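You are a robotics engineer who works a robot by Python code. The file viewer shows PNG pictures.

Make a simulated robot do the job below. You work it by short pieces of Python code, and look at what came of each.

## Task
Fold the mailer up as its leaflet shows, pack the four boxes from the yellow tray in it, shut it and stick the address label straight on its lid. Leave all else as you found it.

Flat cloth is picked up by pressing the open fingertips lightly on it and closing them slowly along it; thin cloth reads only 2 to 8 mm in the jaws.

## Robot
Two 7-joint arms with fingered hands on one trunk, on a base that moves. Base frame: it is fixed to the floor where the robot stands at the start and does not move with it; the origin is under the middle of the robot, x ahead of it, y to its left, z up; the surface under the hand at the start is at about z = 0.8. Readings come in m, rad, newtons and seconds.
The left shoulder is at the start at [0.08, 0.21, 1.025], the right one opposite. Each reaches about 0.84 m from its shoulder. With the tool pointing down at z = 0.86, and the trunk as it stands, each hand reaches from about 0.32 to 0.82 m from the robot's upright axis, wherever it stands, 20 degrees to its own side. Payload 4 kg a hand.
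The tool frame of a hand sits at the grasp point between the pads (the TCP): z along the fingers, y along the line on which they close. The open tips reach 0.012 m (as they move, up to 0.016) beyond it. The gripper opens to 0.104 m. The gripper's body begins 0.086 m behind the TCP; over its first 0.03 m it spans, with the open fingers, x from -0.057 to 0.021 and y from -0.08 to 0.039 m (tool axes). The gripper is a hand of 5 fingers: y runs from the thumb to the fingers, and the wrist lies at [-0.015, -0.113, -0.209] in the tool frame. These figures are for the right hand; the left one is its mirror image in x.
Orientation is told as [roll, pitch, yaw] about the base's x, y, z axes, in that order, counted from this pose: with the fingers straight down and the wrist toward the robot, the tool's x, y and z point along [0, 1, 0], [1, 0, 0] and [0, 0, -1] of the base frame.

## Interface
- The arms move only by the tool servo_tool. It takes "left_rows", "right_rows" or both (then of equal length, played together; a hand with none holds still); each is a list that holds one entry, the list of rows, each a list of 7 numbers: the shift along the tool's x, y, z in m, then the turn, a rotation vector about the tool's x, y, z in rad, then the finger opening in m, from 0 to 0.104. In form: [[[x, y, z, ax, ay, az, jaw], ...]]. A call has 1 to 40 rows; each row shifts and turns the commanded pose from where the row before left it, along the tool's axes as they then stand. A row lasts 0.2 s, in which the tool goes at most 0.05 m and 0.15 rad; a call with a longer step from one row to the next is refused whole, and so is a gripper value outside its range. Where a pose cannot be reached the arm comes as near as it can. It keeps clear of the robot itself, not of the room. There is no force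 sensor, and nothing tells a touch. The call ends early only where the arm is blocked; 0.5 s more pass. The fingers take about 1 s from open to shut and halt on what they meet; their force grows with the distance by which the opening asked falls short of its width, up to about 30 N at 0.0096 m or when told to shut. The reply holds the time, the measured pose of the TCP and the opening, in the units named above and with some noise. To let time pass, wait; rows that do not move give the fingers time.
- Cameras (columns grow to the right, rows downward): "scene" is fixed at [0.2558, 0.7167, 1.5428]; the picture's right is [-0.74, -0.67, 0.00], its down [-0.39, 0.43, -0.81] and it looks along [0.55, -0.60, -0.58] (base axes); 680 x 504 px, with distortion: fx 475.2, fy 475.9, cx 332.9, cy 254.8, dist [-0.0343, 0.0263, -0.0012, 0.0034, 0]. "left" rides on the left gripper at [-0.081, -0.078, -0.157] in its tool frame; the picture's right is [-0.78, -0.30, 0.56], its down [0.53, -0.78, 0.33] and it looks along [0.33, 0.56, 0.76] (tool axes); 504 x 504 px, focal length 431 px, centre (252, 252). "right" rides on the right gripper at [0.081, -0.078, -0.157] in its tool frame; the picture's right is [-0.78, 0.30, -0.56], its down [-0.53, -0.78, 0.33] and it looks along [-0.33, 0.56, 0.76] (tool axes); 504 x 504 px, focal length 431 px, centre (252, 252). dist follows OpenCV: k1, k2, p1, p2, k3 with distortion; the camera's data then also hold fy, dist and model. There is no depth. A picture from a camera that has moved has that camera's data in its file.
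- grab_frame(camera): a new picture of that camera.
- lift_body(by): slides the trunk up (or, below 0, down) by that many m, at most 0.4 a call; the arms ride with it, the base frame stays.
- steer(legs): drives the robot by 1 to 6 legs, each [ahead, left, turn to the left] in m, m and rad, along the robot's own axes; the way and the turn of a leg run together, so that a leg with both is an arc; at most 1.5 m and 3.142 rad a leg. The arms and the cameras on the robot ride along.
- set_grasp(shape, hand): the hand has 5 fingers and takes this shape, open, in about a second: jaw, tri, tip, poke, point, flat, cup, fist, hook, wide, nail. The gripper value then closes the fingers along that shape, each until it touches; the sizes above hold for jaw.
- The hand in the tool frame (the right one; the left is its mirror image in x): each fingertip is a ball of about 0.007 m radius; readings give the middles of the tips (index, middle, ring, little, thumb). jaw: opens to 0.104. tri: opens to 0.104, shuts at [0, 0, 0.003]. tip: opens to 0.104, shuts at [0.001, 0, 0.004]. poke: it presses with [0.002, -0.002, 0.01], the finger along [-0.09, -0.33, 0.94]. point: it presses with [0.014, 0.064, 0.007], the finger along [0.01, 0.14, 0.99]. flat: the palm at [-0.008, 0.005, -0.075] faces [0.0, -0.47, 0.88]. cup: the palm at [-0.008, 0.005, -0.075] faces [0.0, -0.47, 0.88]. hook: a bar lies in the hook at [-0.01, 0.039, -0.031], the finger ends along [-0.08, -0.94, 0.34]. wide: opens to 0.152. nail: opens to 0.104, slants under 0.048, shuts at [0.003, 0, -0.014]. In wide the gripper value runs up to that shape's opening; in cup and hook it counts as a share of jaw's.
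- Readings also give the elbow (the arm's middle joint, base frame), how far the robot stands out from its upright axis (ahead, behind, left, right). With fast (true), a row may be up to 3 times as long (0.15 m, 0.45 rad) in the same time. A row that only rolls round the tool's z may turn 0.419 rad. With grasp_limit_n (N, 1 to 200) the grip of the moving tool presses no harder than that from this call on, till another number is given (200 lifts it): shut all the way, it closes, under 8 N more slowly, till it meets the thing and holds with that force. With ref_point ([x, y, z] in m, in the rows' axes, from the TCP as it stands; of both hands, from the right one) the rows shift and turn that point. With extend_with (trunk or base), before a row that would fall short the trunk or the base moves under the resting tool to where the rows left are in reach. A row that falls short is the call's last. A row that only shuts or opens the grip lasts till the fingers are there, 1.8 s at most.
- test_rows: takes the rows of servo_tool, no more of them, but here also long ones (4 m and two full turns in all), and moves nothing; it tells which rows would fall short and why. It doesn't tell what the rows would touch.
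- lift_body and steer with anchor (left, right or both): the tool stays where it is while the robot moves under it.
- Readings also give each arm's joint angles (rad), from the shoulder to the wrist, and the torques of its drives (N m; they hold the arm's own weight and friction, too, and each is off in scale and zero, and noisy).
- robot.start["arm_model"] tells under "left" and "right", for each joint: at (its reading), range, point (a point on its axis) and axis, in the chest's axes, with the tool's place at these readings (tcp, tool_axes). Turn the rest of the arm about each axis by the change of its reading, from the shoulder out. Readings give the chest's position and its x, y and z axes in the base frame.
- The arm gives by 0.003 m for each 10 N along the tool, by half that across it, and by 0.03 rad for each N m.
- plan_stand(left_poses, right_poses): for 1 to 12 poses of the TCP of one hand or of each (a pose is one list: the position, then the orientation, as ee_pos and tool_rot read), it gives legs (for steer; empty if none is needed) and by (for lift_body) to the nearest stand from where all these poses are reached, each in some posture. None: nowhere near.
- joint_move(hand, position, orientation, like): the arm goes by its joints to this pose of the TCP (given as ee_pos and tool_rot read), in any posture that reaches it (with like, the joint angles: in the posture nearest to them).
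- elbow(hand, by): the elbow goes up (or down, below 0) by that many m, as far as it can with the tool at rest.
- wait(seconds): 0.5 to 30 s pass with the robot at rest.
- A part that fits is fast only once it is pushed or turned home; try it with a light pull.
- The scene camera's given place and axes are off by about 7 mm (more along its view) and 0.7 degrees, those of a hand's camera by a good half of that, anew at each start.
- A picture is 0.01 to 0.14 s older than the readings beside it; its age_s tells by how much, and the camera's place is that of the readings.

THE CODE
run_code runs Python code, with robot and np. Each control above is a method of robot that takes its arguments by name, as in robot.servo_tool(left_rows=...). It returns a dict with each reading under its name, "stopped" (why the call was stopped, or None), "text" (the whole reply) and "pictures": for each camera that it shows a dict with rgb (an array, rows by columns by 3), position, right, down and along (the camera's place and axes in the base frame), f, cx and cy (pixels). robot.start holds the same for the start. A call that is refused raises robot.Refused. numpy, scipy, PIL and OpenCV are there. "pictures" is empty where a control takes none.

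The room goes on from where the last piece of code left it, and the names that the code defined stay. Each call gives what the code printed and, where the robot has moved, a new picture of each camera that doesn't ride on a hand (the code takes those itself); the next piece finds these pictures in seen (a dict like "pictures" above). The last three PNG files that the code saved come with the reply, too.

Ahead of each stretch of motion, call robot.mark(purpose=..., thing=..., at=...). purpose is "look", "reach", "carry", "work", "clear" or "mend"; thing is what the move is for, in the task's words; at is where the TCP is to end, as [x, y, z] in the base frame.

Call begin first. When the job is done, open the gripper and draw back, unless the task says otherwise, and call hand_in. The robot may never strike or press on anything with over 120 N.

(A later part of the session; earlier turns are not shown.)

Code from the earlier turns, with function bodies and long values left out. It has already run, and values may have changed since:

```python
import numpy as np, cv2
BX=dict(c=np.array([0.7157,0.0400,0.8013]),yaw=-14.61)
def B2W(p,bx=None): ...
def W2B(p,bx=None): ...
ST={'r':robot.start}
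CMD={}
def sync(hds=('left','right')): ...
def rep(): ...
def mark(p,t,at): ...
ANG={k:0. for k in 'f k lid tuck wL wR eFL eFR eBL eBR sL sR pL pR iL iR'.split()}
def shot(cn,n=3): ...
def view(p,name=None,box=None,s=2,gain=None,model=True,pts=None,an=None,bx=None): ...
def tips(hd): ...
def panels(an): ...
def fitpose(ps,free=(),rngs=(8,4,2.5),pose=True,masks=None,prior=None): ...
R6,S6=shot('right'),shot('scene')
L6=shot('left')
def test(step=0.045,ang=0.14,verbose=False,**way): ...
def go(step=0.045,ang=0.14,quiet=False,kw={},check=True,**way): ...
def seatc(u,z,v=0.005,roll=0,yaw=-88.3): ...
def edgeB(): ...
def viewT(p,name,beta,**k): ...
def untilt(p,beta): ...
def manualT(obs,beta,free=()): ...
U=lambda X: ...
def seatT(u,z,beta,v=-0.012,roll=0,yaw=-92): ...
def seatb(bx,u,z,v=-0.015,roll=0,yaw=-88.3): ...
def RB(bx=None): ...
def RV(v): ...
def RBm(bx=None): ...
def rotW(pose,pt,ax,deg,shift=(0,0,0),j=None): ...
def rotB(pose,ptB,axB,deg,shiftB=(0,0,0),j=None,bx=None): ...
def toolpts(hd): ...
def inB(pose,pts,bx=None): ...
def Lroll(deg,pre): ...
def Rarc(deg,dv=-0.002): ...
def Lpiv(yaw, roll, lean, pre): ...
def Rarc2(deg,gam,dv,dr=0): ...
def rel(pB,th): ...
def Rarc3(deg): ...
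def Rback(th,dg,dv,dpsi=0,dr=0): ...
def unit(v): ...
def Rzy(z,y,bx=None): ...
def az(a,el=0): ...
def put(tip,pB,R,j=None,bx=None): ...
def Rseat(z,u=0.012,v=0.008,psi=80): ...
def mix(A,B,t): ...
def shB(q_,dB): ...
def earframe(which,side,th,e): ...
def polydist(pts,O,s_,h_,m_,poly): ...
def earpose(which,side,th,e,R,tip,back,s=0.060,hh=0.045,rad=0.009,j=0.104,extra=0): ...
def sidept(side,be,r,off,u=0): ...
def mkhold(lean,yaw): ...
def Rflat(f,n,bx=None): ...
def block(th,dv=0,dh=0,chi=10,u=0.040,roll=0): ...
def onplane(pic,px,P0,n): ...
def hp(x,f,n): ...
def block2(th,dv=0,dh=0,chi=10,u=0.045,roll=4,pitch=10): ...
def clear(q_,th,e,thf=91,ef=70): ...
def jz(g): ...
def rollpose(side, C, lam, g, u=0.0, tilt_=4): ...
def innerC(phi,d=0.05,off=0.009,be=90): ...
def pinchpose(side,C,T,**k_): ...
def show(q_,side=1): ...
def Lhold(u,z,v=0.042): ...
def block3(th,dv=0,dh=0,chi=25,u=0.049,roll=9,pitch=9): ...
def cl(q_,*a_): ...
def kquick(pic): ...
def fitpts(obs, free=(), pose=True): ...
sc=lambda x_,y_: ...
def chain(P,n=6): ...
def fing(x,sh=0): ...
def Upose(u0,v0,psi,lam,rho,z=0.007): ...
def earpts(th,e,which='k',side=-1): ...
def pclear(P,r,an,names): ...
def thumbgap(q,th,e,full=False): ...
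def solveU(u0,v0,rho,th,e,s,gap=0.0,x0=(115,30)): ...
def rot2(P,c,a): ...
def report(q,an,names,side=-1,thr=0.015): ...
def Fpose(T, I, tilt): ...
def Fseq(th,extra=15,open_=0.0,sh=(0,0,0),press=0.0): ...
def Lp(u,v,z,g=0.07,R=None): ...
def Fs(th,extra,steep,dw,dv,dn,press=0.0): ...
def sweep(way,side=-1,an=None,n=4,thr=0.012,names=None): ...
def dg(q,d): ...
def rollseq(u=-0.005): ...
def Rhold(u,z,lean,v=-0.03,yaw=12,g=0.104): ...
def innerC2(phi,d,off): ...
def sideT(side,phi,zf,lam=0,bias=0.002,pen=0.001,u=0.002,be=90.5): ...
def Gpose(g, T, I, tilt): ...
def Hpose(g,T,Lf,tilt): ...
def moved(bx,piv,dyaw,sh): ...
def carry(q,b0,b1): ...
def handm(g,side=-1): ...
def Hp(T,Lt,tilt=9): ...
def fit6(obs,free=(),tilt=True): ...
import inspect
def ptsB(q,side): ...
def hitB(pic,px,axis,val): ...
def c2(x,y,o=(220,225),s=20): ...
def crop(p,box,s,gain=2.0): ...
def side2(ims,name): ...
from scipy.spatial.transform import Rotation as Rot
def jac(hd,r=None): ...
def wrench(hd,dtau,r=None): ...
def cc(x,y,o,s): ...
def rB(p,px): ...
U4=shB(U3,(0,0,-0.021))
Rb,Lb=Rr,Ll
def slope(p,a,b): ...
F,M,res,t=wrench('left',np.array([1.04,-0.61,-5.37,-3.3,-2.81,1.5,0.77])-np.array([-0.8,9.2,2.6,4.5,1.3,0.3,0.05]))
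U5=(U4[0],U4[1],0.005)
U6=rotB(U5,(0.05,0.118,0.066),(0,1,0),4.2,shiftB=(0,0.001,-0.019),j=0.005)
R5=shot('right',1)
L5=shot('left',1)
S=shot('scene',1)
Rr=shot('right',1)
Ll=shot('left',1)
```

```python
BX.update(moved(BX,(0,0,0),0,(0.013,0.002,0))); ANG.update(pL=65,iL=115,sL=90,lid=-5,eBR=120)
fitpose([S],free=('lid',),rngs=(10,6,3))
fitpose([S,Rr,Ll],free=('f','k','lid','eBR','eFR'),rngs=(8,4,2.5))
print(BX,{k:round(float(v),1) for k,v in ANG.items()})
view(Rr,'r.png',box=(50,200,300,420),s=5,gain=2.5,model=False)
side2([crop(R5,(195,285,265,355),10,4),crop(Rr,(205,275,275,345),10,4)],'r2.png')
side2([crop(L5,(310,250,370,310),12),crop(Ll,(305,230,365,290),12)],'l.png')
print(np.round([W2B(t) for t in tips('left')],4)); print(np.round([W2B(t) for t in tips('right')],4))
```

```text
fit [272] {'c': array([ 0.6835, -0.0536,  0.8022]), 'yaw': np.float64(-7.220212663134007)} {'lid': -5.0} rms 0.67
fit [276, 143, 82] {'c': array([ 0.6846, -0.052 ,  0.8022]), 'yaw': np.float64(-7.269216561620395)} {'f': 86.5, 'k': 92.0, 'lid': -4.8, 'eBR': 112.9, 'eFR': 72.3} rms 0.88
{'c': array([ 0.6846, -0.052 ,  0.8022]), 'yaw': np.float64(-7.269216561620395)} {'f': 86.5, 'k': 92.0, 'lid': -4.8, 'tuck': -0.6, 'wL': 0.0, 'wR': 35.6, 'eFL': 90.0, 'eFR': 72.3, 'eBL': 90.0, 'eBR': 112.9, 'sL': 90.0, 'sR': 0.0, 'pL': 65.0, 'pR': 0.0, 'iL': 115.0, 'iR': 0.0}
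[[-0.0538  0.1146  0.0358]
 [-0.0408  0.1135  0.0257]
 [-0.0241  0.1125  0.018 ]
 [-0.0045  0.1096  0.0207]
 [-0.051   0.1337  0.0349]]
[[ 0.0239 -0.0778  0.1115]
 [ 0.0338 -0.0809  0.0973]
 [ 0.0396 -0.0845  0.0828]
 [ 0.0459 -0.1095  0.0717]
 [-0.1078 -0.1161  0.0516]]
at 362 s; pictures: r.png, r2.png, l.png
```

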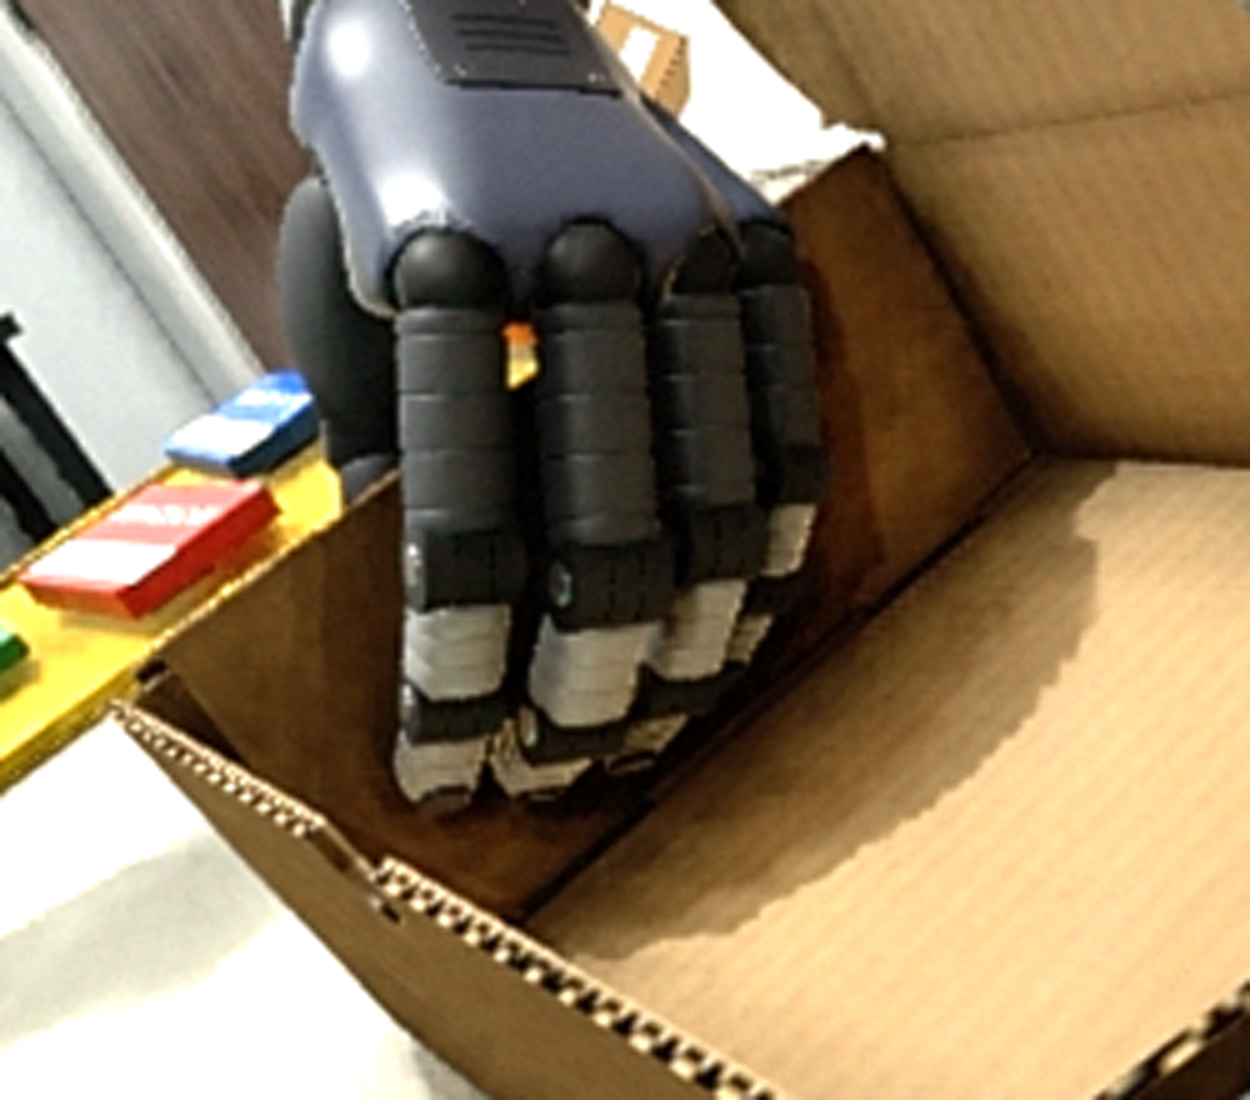

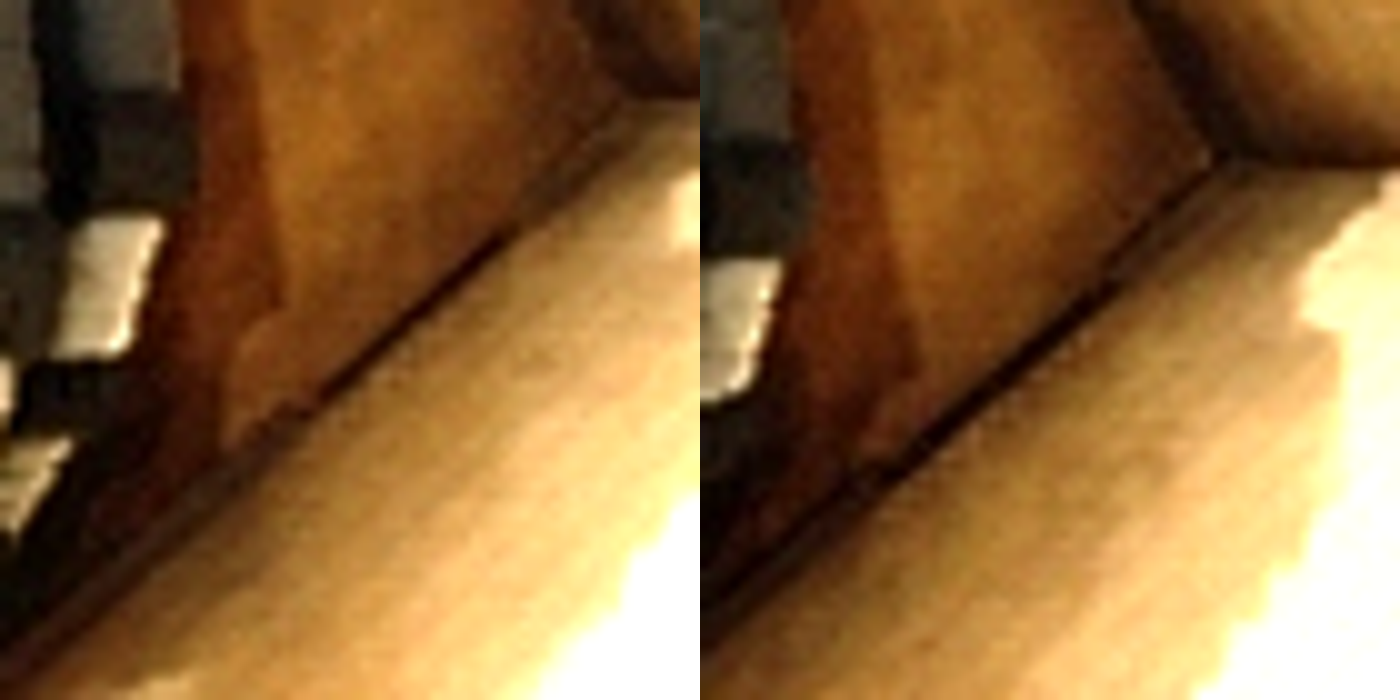

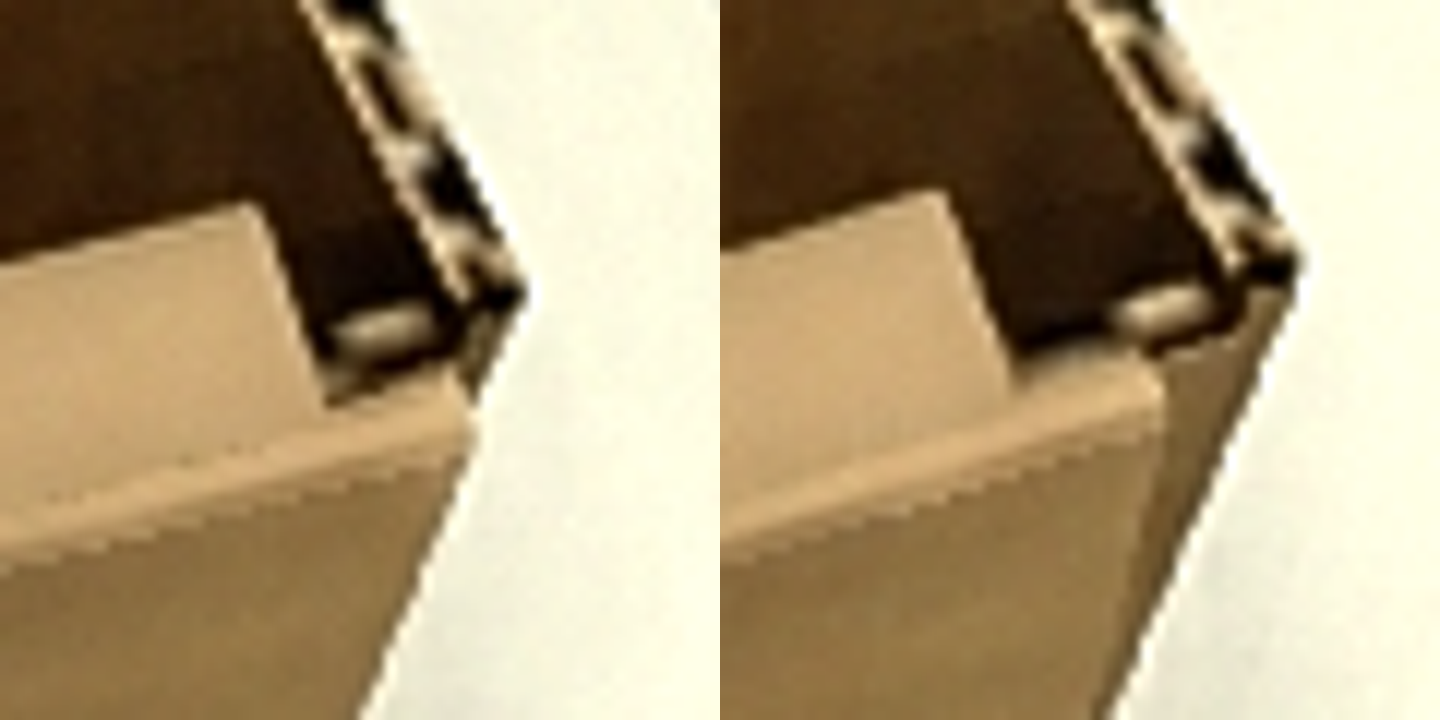

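```python
slope(Ll,cc(292,392,(305,230),12),cc(222,190,(305,230),12))
slope(L5,cc(325,405,(310,250),12),cc(255,200,(310,250),12))
print(CMD['left'][2],CMD['right'][2])
qr=tuple(CMD['right']); ql=tuple(CMD['left']); cl_=W2B(ql[0])
V1=shB(qr,(0.005,0,0))
V2=rotB((ql[0],ql[1],0.005),cl_,(0,1,0),5,shiftB=(-0.002,0.001,-0.012),j=0.005)
mark("work","mailer left top fold",list(V2[0]))
go(right=[V1,None],left=[(ql[0],ql[1],0.005),V2],step=0.003,ang=0.03,check=False)
S=shot('scene',1); R6=shot('right',1); L6=shot('left',1)
print(np.round([W2B(t) for t in tips('left')],4)); print(np.round([W2B(t) for t in tips('right')],4)); print(ST['r']['left_joint torques'])
F,M,res,t=wrench('left',np.array(ST['r']['left_joint torques'])-np.array([-0.8,9.2,2.6,4.5,1.3,0.3,0.05])); print(np.round(F,1),np.round(M,2))
side2([crop(p,(170,205,280,355),7,3.5) for p in (Rr,R6)],'r2.png')
side2([crop(p,(300,230,380,310),9) for p in (Ll,L6)],'l.png')
```

```text
cam [-0.025  0.196  0.208] A [-0.078   0.1229  0.0765] d [ 0.  -5.9  2.8] slope 25.6 apparent 6.48 mm at 29.1
cam [-0.034  0.193  0.209] A [-0.091   0.128   0.0765] d [ 0.  -6.1  2.2] slope 19.7 apparent 6.44 mm at 26.3
0.005 0.13899999999999998
left B [-0.053   0.1178  0.035 ] err mm [-3.9 -6.4 12.3] rot [-0.5 -2.2  0.3] gap 0.0085 q [ 0.35  1.03 -1.26  0.73  1.8  -1.72 -1.08]
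right B [-0.044  -0.0948  0.0788] err mm [-0.7 -4.4 11.4] rot [-1.4 -4.  -0.6] gap 0.1389 q [ 1.18  0.26 -0.97  1.24  1.85 -1.41 -0.63]
t 363.8 stopped None base [0.1989, 0.0217, -0.102] chest [0.1992, 0.0253, 1.203]
[[-0.0596  0.1091  0.0363]
 [-0.0467  0.1083  0.0261]
 [-0.0317  0.1082  0.0184]
 [-0.011   0.1044  0.019 ]
 [-0.055   0.1296  0.0334]]
[[ 0.023  -0.0832  0.1137]
 [ 0.0297 -0.0842  0.0976]
 [ 0.0383 -0.0908  0.0854]
 [ 0.0445 -0.1134  0.0737]
 [-0.1122 -0.1228  0.0527]]
[2.57, 0.17, -4.99, -3.92, -3.18, 1.58, 0.87]
[-12.1  -6.8  33.7] [ 0.17 -4.4   0.51]
at 364 s; pictures: scene, r2.png, l.png
```

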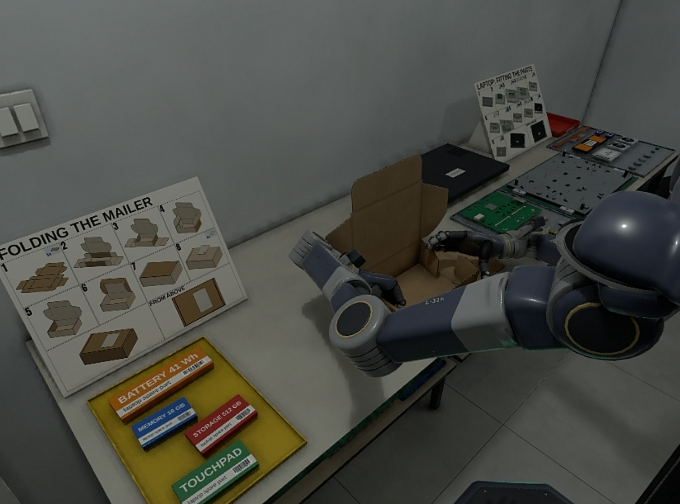

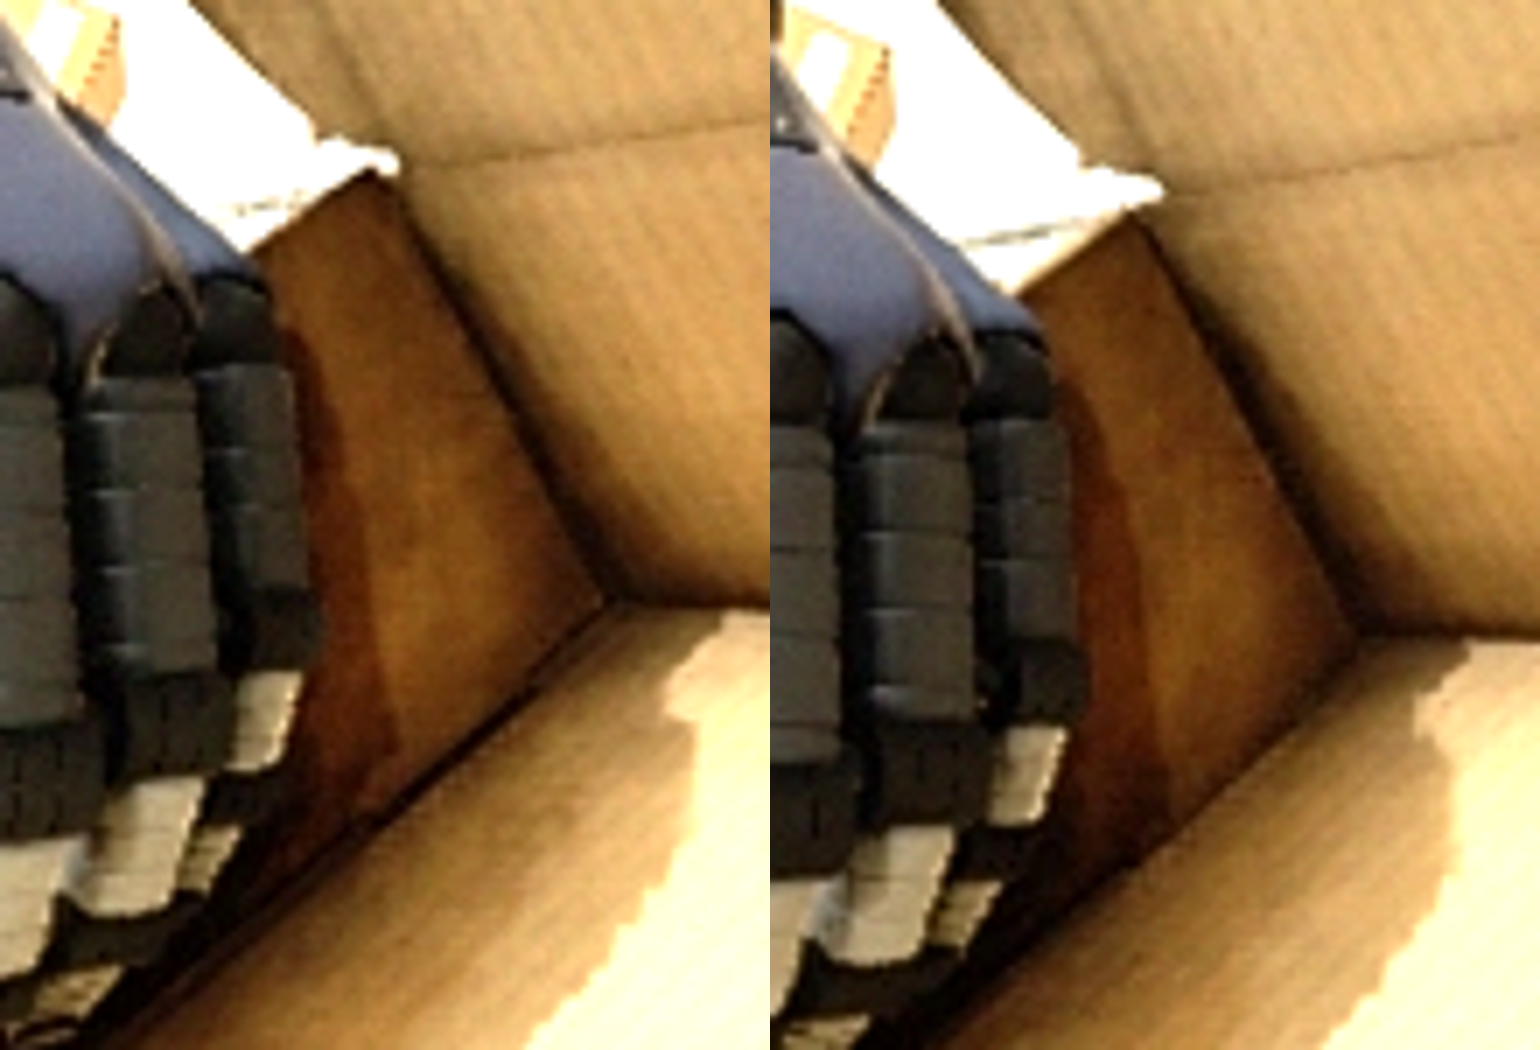

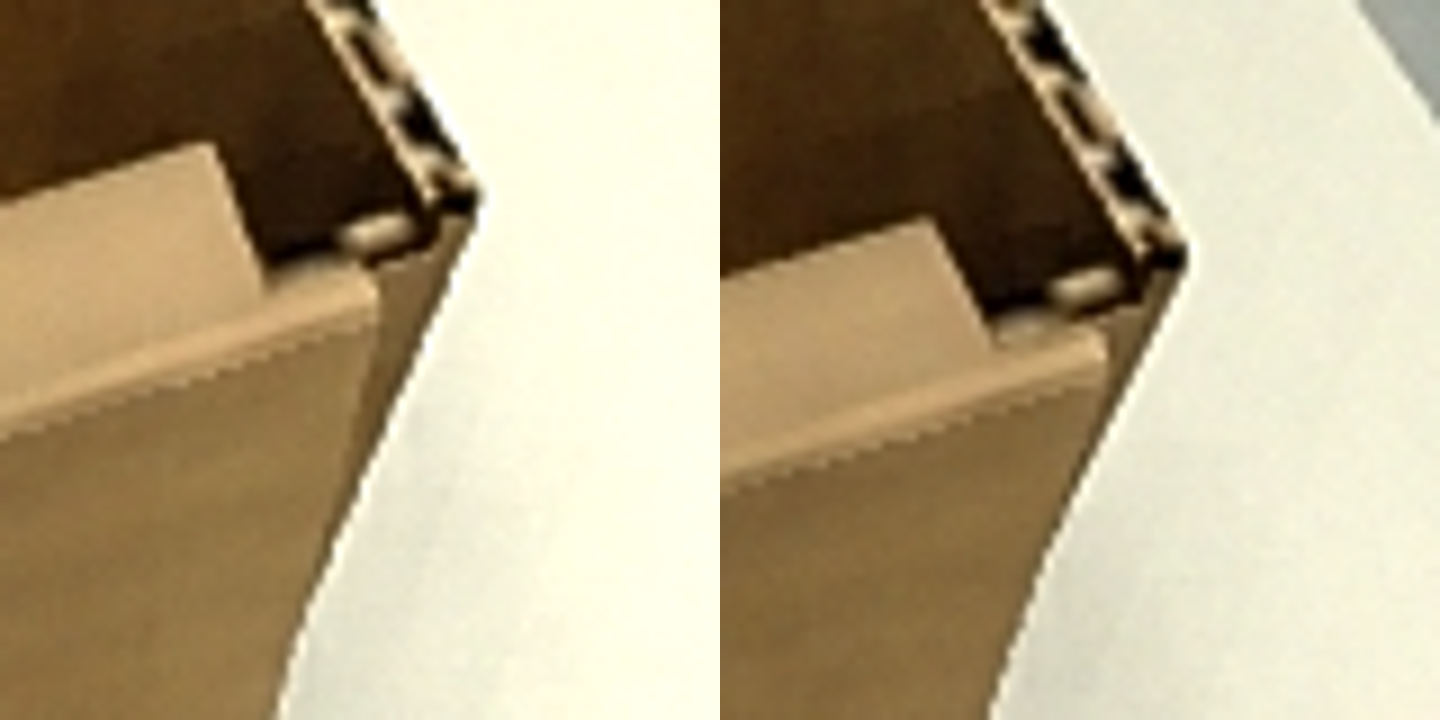

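```python
slope(L6,cc(275,345,(300,230),9),cc(207,217,(300,230),9))
ql=tuple(CMD['left'])
way=[shB((ql[0],ql[1],g),(0,0,0.0001*(n+1))) for n,g in enumerate([0.009,0.013,0.017,0.022])]
mark("clear","mailer left inner wall",list(ql[0]))
go(left=way,step=0.005,ang=0.04,check=False)
R7=shot('right',1); L7=shot('left',1); print(np.round([W2B(t) for t in tips('left')],4))
ql=tuple(CMD['left']); cl_=W2B(ql[0])
V3=rotB(ql,cl_,(0,1,0),-7,shiftB=(-0.003,-0.003,0.021),j=0.022)
go(left=[V3],step=0.005,ang=0.04,check=False)
S=shot('scene',1); R8=shot('right',1); L8=shot('left',1); print(np.round([W2B(t) for t in tips('left')],4)); print(ST['r']['left_joint torques'])
side2([crop(p,(170,205,280,355),5,3.5) for p in (R6,R7,R8)],'r2.png')
side2([crop(p,(290,220,390,320),7) for p in (L7,L8)],'l.png')
```

```text
cam [-0.024  0.194  0.207] A [-0.0831  0.1205  0.0765] d [ 0.  -6.7  0.1] slope 0.6 apparent 5.77 mm at 29.4
left B [-0.0531  0.1178  0.0359] err mm [-4.  -6.4 12.8] rot [-0.6 -1.7  0.7] gap 0.0209 q [ 0.35  1.03 -1.25  0.72  1.8  -1.72 -1.07]
right B [-0.0446 -0.0952  0.0788] err mm [-1.2 -4.7 11.4] rot [-1.3 -3.8 -0.4] gap 0.1388 q [ 1.18  0.26 -0.97  1.24  1.85 -1.41 -0.63]
t 365.8 stopped None base [0.1989, 0.0217, -0.102] chest [0.1992, 0.0252, 1.2028]
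[[-0.0615  0.1015  0.0369]
 [-0.0473  0.0999  0.0257]
 [-0.0323  0.0984  0.0197]
 [-0.0112  0.0974  0.0207]
 [-0.0552  0.1371  0.0337]]
left B [-0.0603  0.1183  0.0442] err mm [-8.2 -2.9  0.1] rot [0.6 3.9 1.8] gap 0.0215 q [ 0.44  1.02 -1.28  0.89  1.79 -1.68 -0.98]
right B [-0.0418 -0.0941  0.0755] err mm [ 1.6 -3.7  8.1] rot [-1.1 -2.5 -0.5] gap 0.1389 q [ 1.19  0.25 -0.97  1.24  1.84 -1.41 -0.61]
t 368.0 stopped None base [0.1989, 0.0217, -0.102] chest [0.204, 0.0245, 1.2022]
[[-0.0678  0.1003  0.0444]
 [-0.054   0.1006  0.034 ]
 [-0.0387  0.0994  0.0284]
 [-0.0176  0.0988  0.0298]
 [-0.0628  0.1375  0.0421]]
[0.76, 10.96, 2.84, 3.5, 1.15, -0.1, -0.13]
at 368 s; pictures: scene, r2.png, l.png
```

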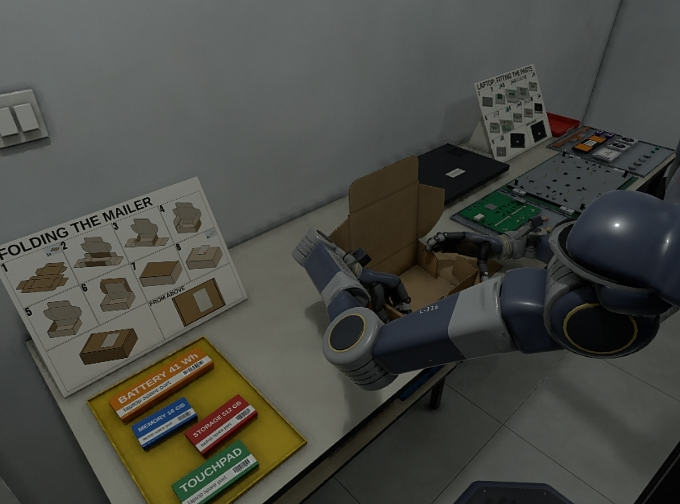

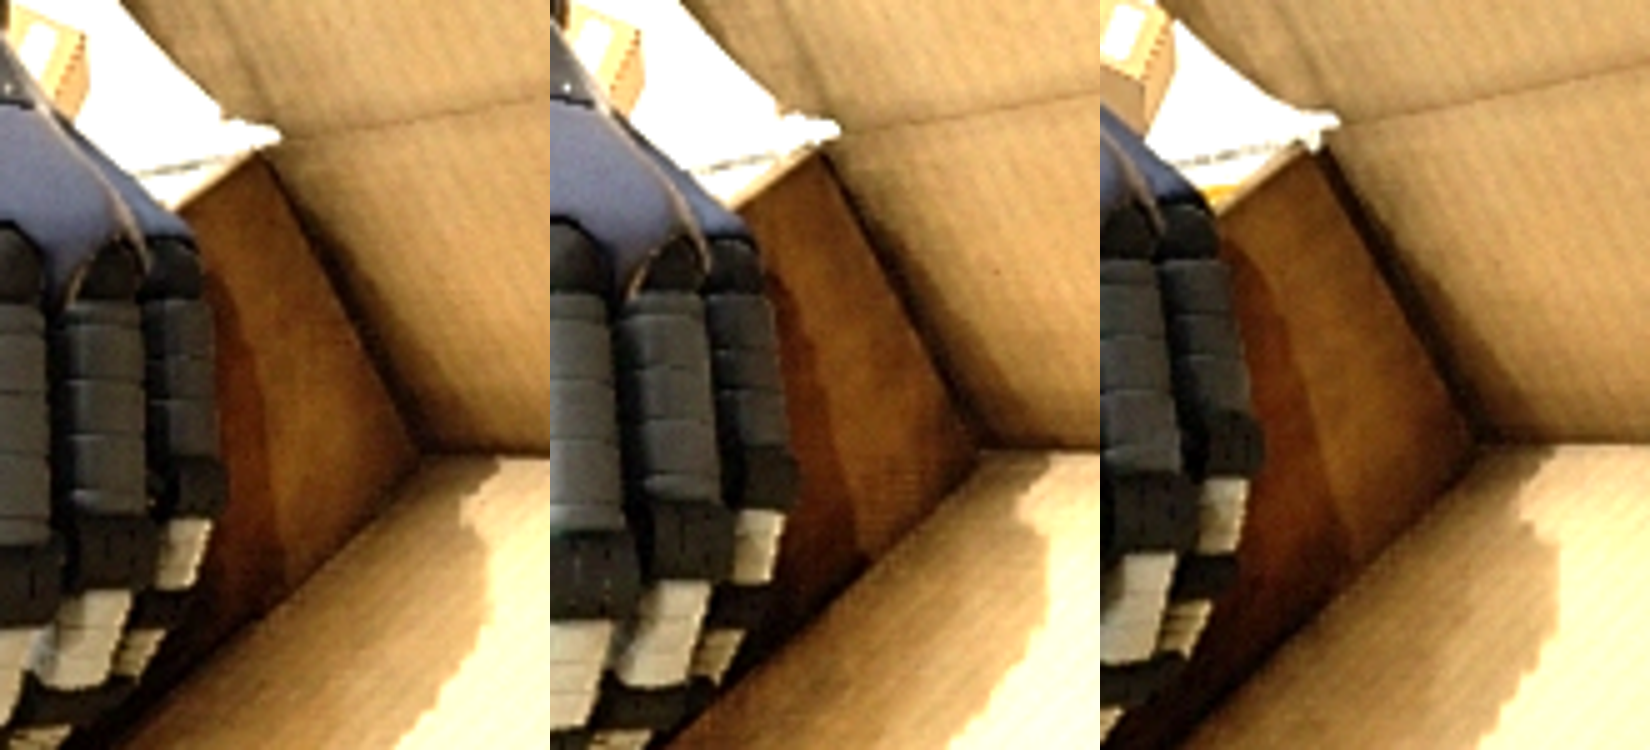

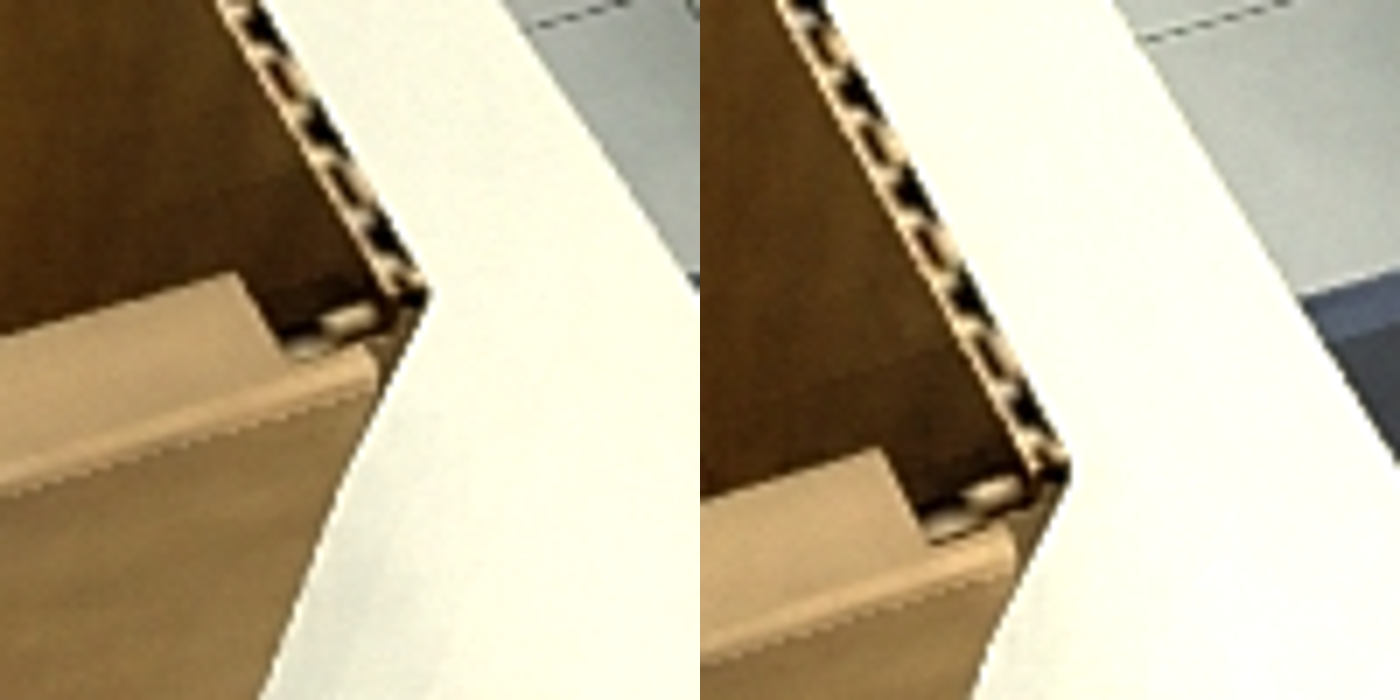

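```python
ANG.update(pL=90,iL=90,sL=90,lid=-8,wL=-15)
Rr,Ll=R8,L8
fitpose([S],free=('lid',),rngs=(10,6,3))
fitpose([S,Rr,Ll],free=('f','k','lid','eBR','eFR','wR'),rngs=(8,4,2.5))
print(BX,{k:round(float(v),1) for k,v in ANG.items()})
view(S,'s.png',box=(300,140,560,400),s=4,gain=1.6); view(Rr,'r.png',s=2,gain=1.6)
def desc(q,side):
    p,R,j=q; RB_=RBm().T@R; P=ptsB(q,side)
    lam=np.degrees(np.arctan2(-side*RB_[1,2],-RB_[2,2]))
    return 'tcp %s lam %.0f gap %.3f mid %s th %s'%(np.round(W2B(p),3),lam,j,P[1][1:],P[3][1:])
W_=rollseq(0.0)
print(type(W_),len(W_))
for q in W_:
    try: print(desc(q,1))
    except Exception as e: print(q)
P_=panels(ANG); print(type(P_)); 
for k_ in ('wR','lid','tuck'):
    print(k_,np.round(np.array(P_[k_]),4) if not isinstance(P_[k_],tuple) else P_[k_])
```

```text
fit [275] {'c': array([ 0.6884, -0.0484,  0.8022]), 'yaw': np.float64(-5.474444632338781)} {'lid': -7.8} rms 0.68
fit [289, 163, 73] {'c': array([ 0.6824, -0.0476,  0.8022]), 'yaw': np.float64(-5.177826037604862)} {'f': 86.4, 'k': 87.3, 'lid': -2.7, 'eBR': 118.4, 'eFR': 71.7, 'wR': 31.6} rms 0.85
{'c': array([ 0.6824, -0.0476,  0.8022]), 'yaw': np.float64(-5.177826037604862)} {'f': 86.4, 'k': 87.3, 'lid': -2.7, 'tuck': -0.6, 'wL': -15.0, 'wR': 31.6, 'eFL': 90.0, 'eFR': 71.7, 'eBL': 90.0, 'eBR': 118.4, 'sL': 90.0, 'sR': 0.0, 'pL': 90.0, 'pR': 0.0, 'iL': 90.0, 'iR': 0.0}
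<class 'list'> 13
tcp [-0.011  0.308  0.065] lam 15 gap 0.104 mid [0.2499 0.0775] th [0.3649 0.0469]
tcp [-0.011  0.275  0.084] lam 15 gap 0.104 mid [0.2167 0.0965] th [0.3317 0.0659]
tcp [-0.011  0.244  0.106] lam 15 gap 0.104 mid [0.1864 0.1178] th [0.3014 0.0872]
tcp [-0.011  0.209  0.118] lam 15 gap 0.104 mid [0.1515 0.1299] th [0.2665 0.0994]
tcp [-0.011  0.171  0.112] lam 22 gap 0.104 mid [0.115  0.1316] th [0.2254 0.0872]
tcp [-0.011  0.142  0.097] lam 32 gap 0.095 mid [0.094  0.1234] th [0.1874 0.0653]
tcp [-0.011  0.113  0.086] lam 37 gap 0.066 mid [0.0795 0.1074] th [0.144  0.0587]
tcp [-0.011  0.106  0.076] lam 28 gap 0.058 mid [0.0729 0.0905] th [0.1377 0.0562]
tcp [-0.011  0.105  0.064] lam 20 gap 0.053 mid [0.0724 0.0724] th [0.1363 0.0495]
tcp [-0.011  0.107  0.052] lam 14 gap 0.044 mid [0.078  0.0552] th [0.1358 0.0415]
tcp [-0.011  0.112  0.041] lam 7 gap 0.032 mid [0.0889 0.0406] th [0.1354 0.035 ]
tcp [-0.011  0.118  0.033] lam 2 gap 0.018 mid [0.1023 0.0308] th [0.1351 0.0298]
tcp [-0.011  0.123  0.03 ] lam -3 gap 0.008 mid [0.1124 0.0264] th [0.135  0.0276]
<class 'dict'>
wR [[ 0.0854 -0.1145  0.0771]
 [ 0.077  -0.1288  0.0818]
 [ 0.0699 -0.1422  0.0944]
 [ 0.0627 -0.1574  0.1169]
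 [ 0.0572 -0.1708  0.1472]
 [ 0.0629 -0.1708  0.2071]
 [ 0.0995 -0.1145  0.2265]]
lid [[ 0.0853 -0.1145  0.0756]
 [ 0.1001 -0.1145  0.2333]
 [ 0.1001  0.1145  0.2333]
 [ 0.0853  0.1145  0.0756]]
tuck [[ 0.1001 -0.1105  0.2333]
 [ 0.1053 -0.1105  0.2824]
 [ 0.1067 -0.1046  0.2962]
 [ 0.1073 -0.0908  0.302 ]
 [ 0.1073  0.0908  0.302 ]
 [ 0.1067  0.1046  0.2962]
 [ 0.1053  0.1105  0.2824]
 [ 0.1001  0.1105  0.2333]]
at 368 s; pictures: s.png, r.png
```

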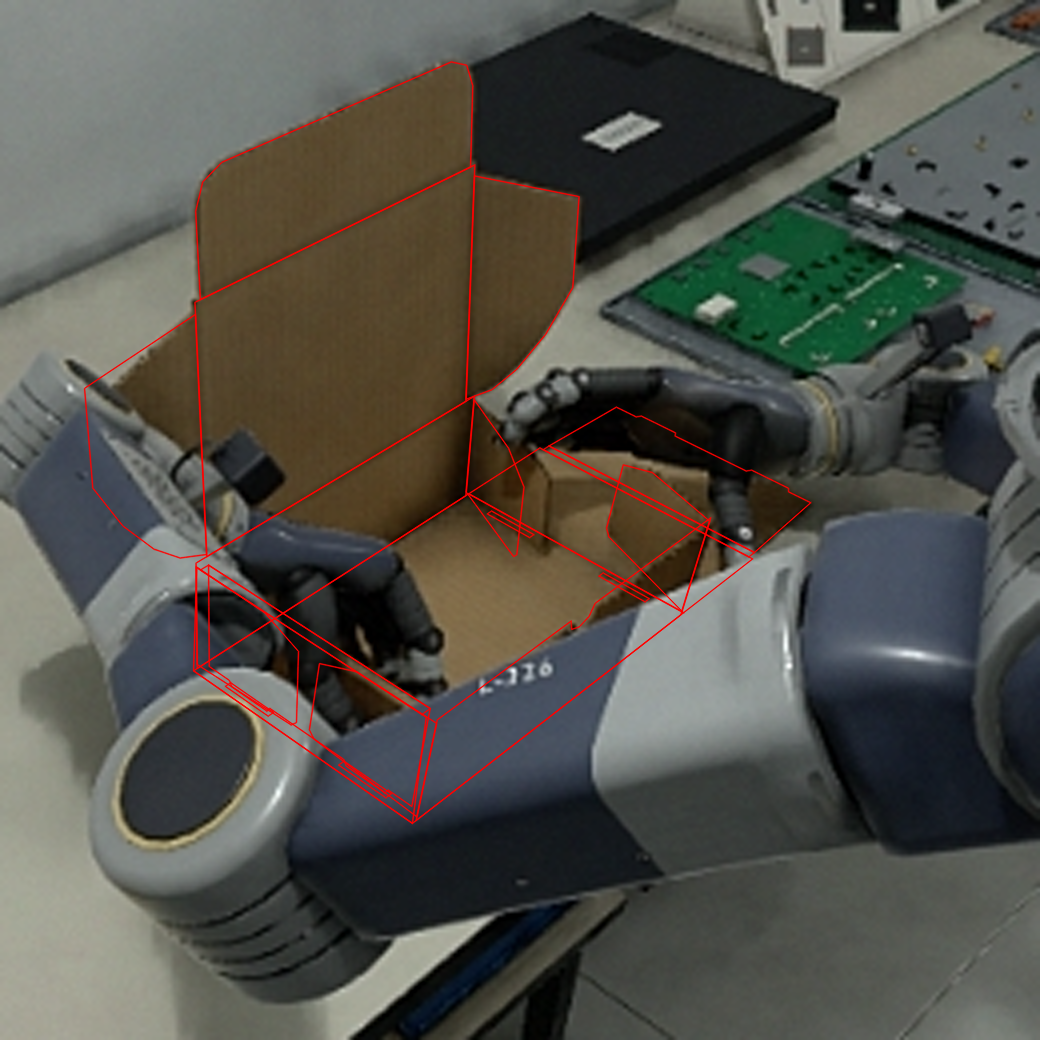

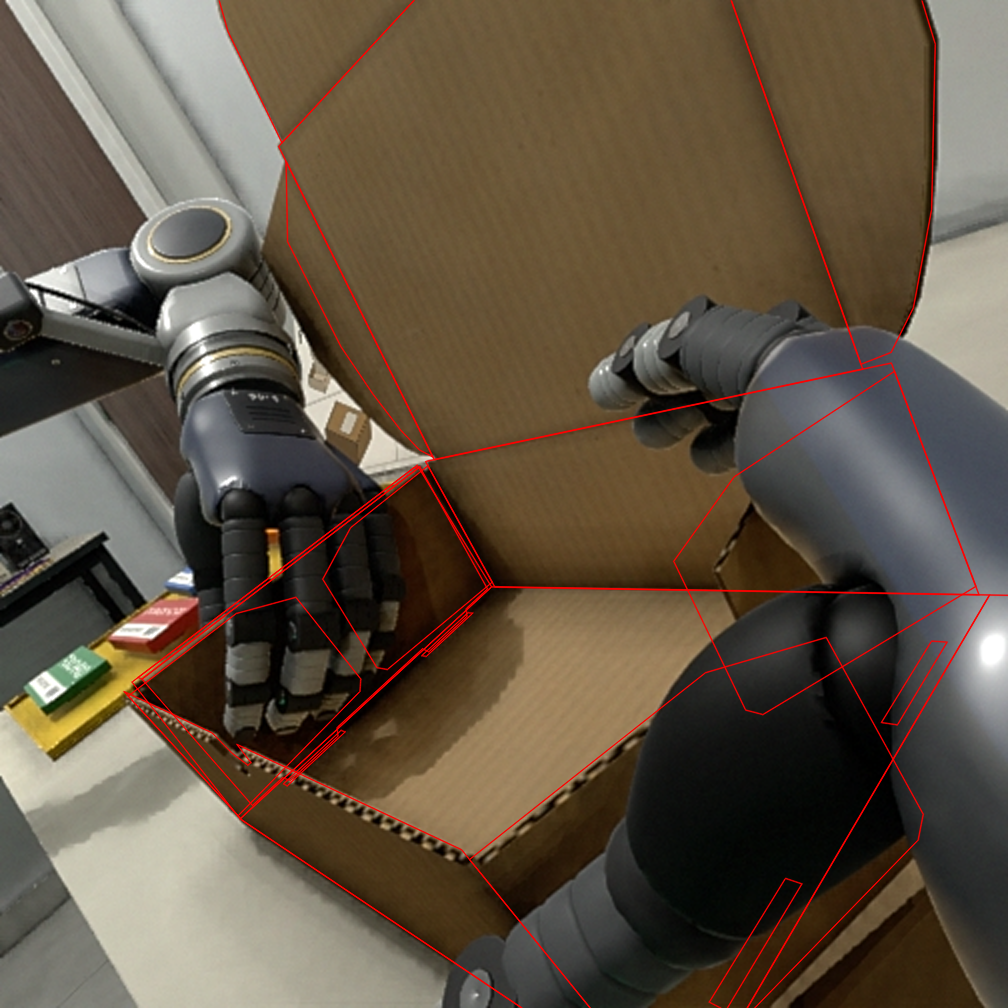

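```python
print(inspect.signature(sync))
sync(['left'])
print(np.round([W2B(t) for t in tips('left')],4)); print(np.round([W2B(t) for t in tips('right')],4))
def poseB(p,Rb,j): return (B2W(np.array(p,float)),RBm()@Rb,j)
def Rax(ax,deg): return Rot.from_rotvec(unit(np.array(ax,float))*np.radians(deg)).as_matrix()
RL0=np.array([[1,0,0],[0,-1,0],[0,0,-1.]]).T   # left hand straddling a side wall: x=+u,y=-v,z=down
RR0=np.array([[-1,0,0],[0,1,0],[0,0,-1.]]).T   # right hand straddling the right wall
LP1=poseB((-0.015,0.1215,0.047),Rax((0,1,0),-8)@RL0,0.03)
LP2=poseB((-0.015,0.1215,0.045),Rax((0,1,0),-8)@RL0,0.003)
print(desc(tuple(CMD['left']),1)); print(desc(LP1,1))
# wing pinch
P_=panels(ANG); h0=np.array(P_['lid'][0]); h1=np.array(P_['lid'][1]); hx=unit(h1-h0); print(h0,h1)
nrm=unit(np.cross((0,1,0),hx)); print('back normal',nrm)
def wingpose(w,out,g,L=0.112,dn=0):
    d=-np.cos(np.radians(w))*np.array([0,1,0.])-np.sin(np.radians(w))*nrm   # from hinge to the wing edge
    z=-d; x=hx; y=np.cross(z,x)
    Rb=np.column_stack([x,y,z]); Rb=Rax(y,-dn)@Rb if dn else Rb
    return poseB(h0+hx*L+d*out,Rb,g)
qr=tuple(CMD['right']); print('right now',np.round(W2B(qr[0]),3)); print(np.round(RBm().T@qr[1],2))
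Wa=wingpose(32,0.085,0.05); Wb=wingpose(32,0.008,0.04); Wc=wingpose(30,0.008,0.0)
print(np.round(W2B(Wa[0]),3),np.round(RBm().T@Wa[1],2))
Wout=shB(qr,(-0.005,-0.09,0.05)); Wout=(Wout[0],Wout[1],0.104)
for dn in (0,15,-15):
    print(dn,np.round(RBm().T@wingpose(0,0.008,0,dn=dn)[1],2)[:,2])
    test(right=[Wout,wingpose(32,0.085,0.05,dn=dn),wingpose(32,0.008,0.04,dn=dn),wingpose(0,0.008,0,dn=dn),wingpose(-20,0.008,0,dn=dn),wingpose(-35,0.008,0,dn=dn)],verbose=True)
```

```text
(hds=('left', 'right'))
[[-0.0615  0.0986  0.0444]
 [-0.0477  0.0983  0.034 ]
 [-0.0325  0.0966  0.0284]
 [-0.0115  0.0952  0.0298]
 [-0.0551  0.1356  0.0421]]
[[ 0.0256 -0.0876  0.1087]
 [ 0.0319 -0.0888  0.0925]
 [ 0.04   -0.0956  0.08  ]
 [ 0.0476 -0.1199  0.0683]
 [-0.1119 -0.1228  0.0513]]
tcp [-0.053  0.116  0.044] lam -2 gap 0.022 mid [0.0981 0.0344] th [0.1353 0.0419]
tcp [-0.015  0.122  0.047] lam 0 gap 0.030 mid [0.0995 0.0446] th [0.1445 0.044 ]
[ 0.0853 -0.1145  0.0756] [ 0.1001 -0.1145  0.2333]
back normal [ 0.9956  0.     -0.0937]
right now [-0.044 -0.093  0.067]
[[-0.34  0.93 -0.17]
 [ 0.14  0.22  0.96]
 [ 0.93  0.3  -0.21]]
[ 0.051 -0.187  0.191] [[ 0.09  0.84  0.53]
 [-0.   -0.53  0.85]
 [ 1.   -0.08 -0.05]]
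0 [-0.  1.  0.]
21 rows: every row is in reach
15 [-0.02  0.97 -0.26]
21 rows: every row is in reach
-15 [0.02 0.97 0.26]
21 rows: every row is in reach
at 368 s; pictures: scene
```

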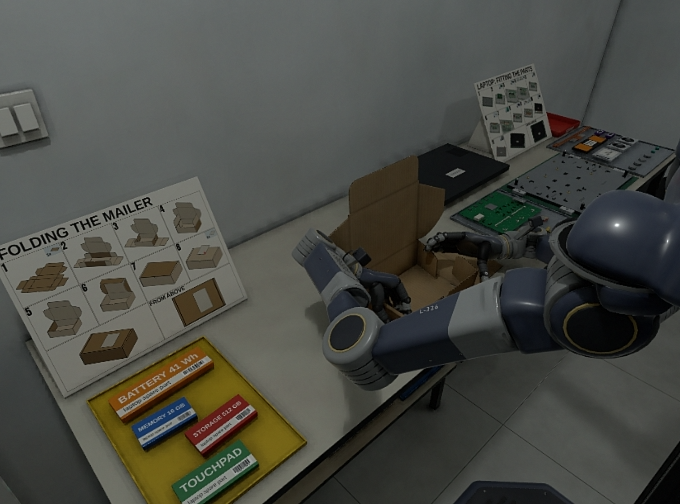

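```python
LP1=poseB((-0.015,0.1215,0.047),Rax((0,1,0),-8)@RL0,0.03)
LP2=poseB((-0.015,0.1225,0.046),Rax((0,1,0),-8)@RL0,0.003)
qr=tuple(CMD['right'])
Wo0=shB(qr,(-0.006,-0.02,0.008)); 
Wout=shB(qr,(-0.008,-0.115,0.035)); Wout=(Wout[0],Wout[1],0.11)
Wa=wingpose(30,0.088,0.05,dn=10)
mark("reach","mailer left wall",list(LP2[0]))
go(left=[LP1,LP2],step=[0.02,0.01],ang=0.14)
mark("reach","mailer lid wing",list(Wa[0]))
go(right=[Wo0,Wout,Wa],step=[0.008,0.035,0.04],ang=0.14)
S=shot('scene',1); Rr=shot('right',1); Ll=shot('left',1)
print(np.round([W2B(t) for t in tips('left')],4)); print(np.round([W2B(t) for t in tips('right')],4)); print(ST['r']['right_fingertips'])
ANG.update(wL=0,eBR=82)
fitpose([S],free=('lid',),rngs=(10,6,3))
fitpose([S,Rr,Ll],free=('f','k','lid','eBR','eFR','wR','wL'),rngs=(8,4,2.5))
view(S,'s.png',box=(300,140,560,400),s=4,gain=1.6); view(Rr,'r.png',s=2,gain=1.6); view(Ll,'l.png',s=2,gain=1.6)
```

```text
left B [-0.0143  0.1213  0.0457] err mm [ 0.7 -1.2 -0.3] rot [-0.1 -0.1 -0. ] gap 0.0113 q [ 0.84  0.88 -1.41  1.55  1.34 -1.21 -1.05]
right B [-0.0424 -0.0967  0.0752] err mm [ 1.6 -3.7  7.8] rot [-1.1 -2.5 -0.5] gap 0.1391 q [ 1.18  0.26 -0.97  1.24  1.84 -1.41 -0.61]
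t 369.9 stopped None base [0.199, 0.0217, -0.102] chest [0.2038, 0.0271, 1.2029]
left B [-0.0145  0.1213  0.0455] err mm [ 0.5 -1.2 -0.5] rot [-0.1 -0.  -0. ] gap 0.0074 q [ 0.84  0.88 -1.41  1.55  1.34 -1.21 -1.05]
right B [ 0.0459 -0.1927  0.2055] err mm [-6.  -2.  14.2] rot [-1.2 -2.7 -0.2] gap 0.0467 q [ 1.34  0.2  -0.96  1.86  1.14 -0.92  0.59]
t 373.3 stopped None base [0.199, 0.0217, -0.102] chest [0.2036, 0.027, 1.2033]
[[-0.0199  0.1121  0.0404]
 [-0.0042  0.1127  0.0435]
 [ 0.0127  0.1142  0.0497]
 [ 0.0257  0.1143  0.0631]
 [-0.0143  0.132   0.0428]]
[[ 0.0737 -0.2027  0.2086]
 [ 0.0746 -0.2082  0.1933]
 [ 0.0706 -0.2141  0.1774]
 [ 0.0651 -0.2271  0.1662]
 [ 0.0235 -0.1764  0.2053]]
[[0.005, 0.0289, 0.0044], [-0.0107, 0.0329, 0.0034], [-0.0278, 0.0329, -0.0002], [-0.0416, 0.0351, -0.0116], [-0.0004, -0.0276, 0.003]]
fit [370] {'c': array([ 0.6923, -0.0486,  0.8022]), 'yaw': np.float64(-0.8655182167627112)} {'lid': -2.7} rms 0.67
fit [351, 55, 93] {'c': array([ 0.6913, -0.0464,  0.8022]), 'yaw': np.float64(-0.7397613978744094)} {'f': 85.7, 'k': 87.0, 'lid': -2.7, 'eBR': 76.2, 'eFR': 72.7, 'wR': 31.8, 'wL': -0.4} rms 0.82
at 373 s; pictures: scene, s.png, r.png, l.png
```

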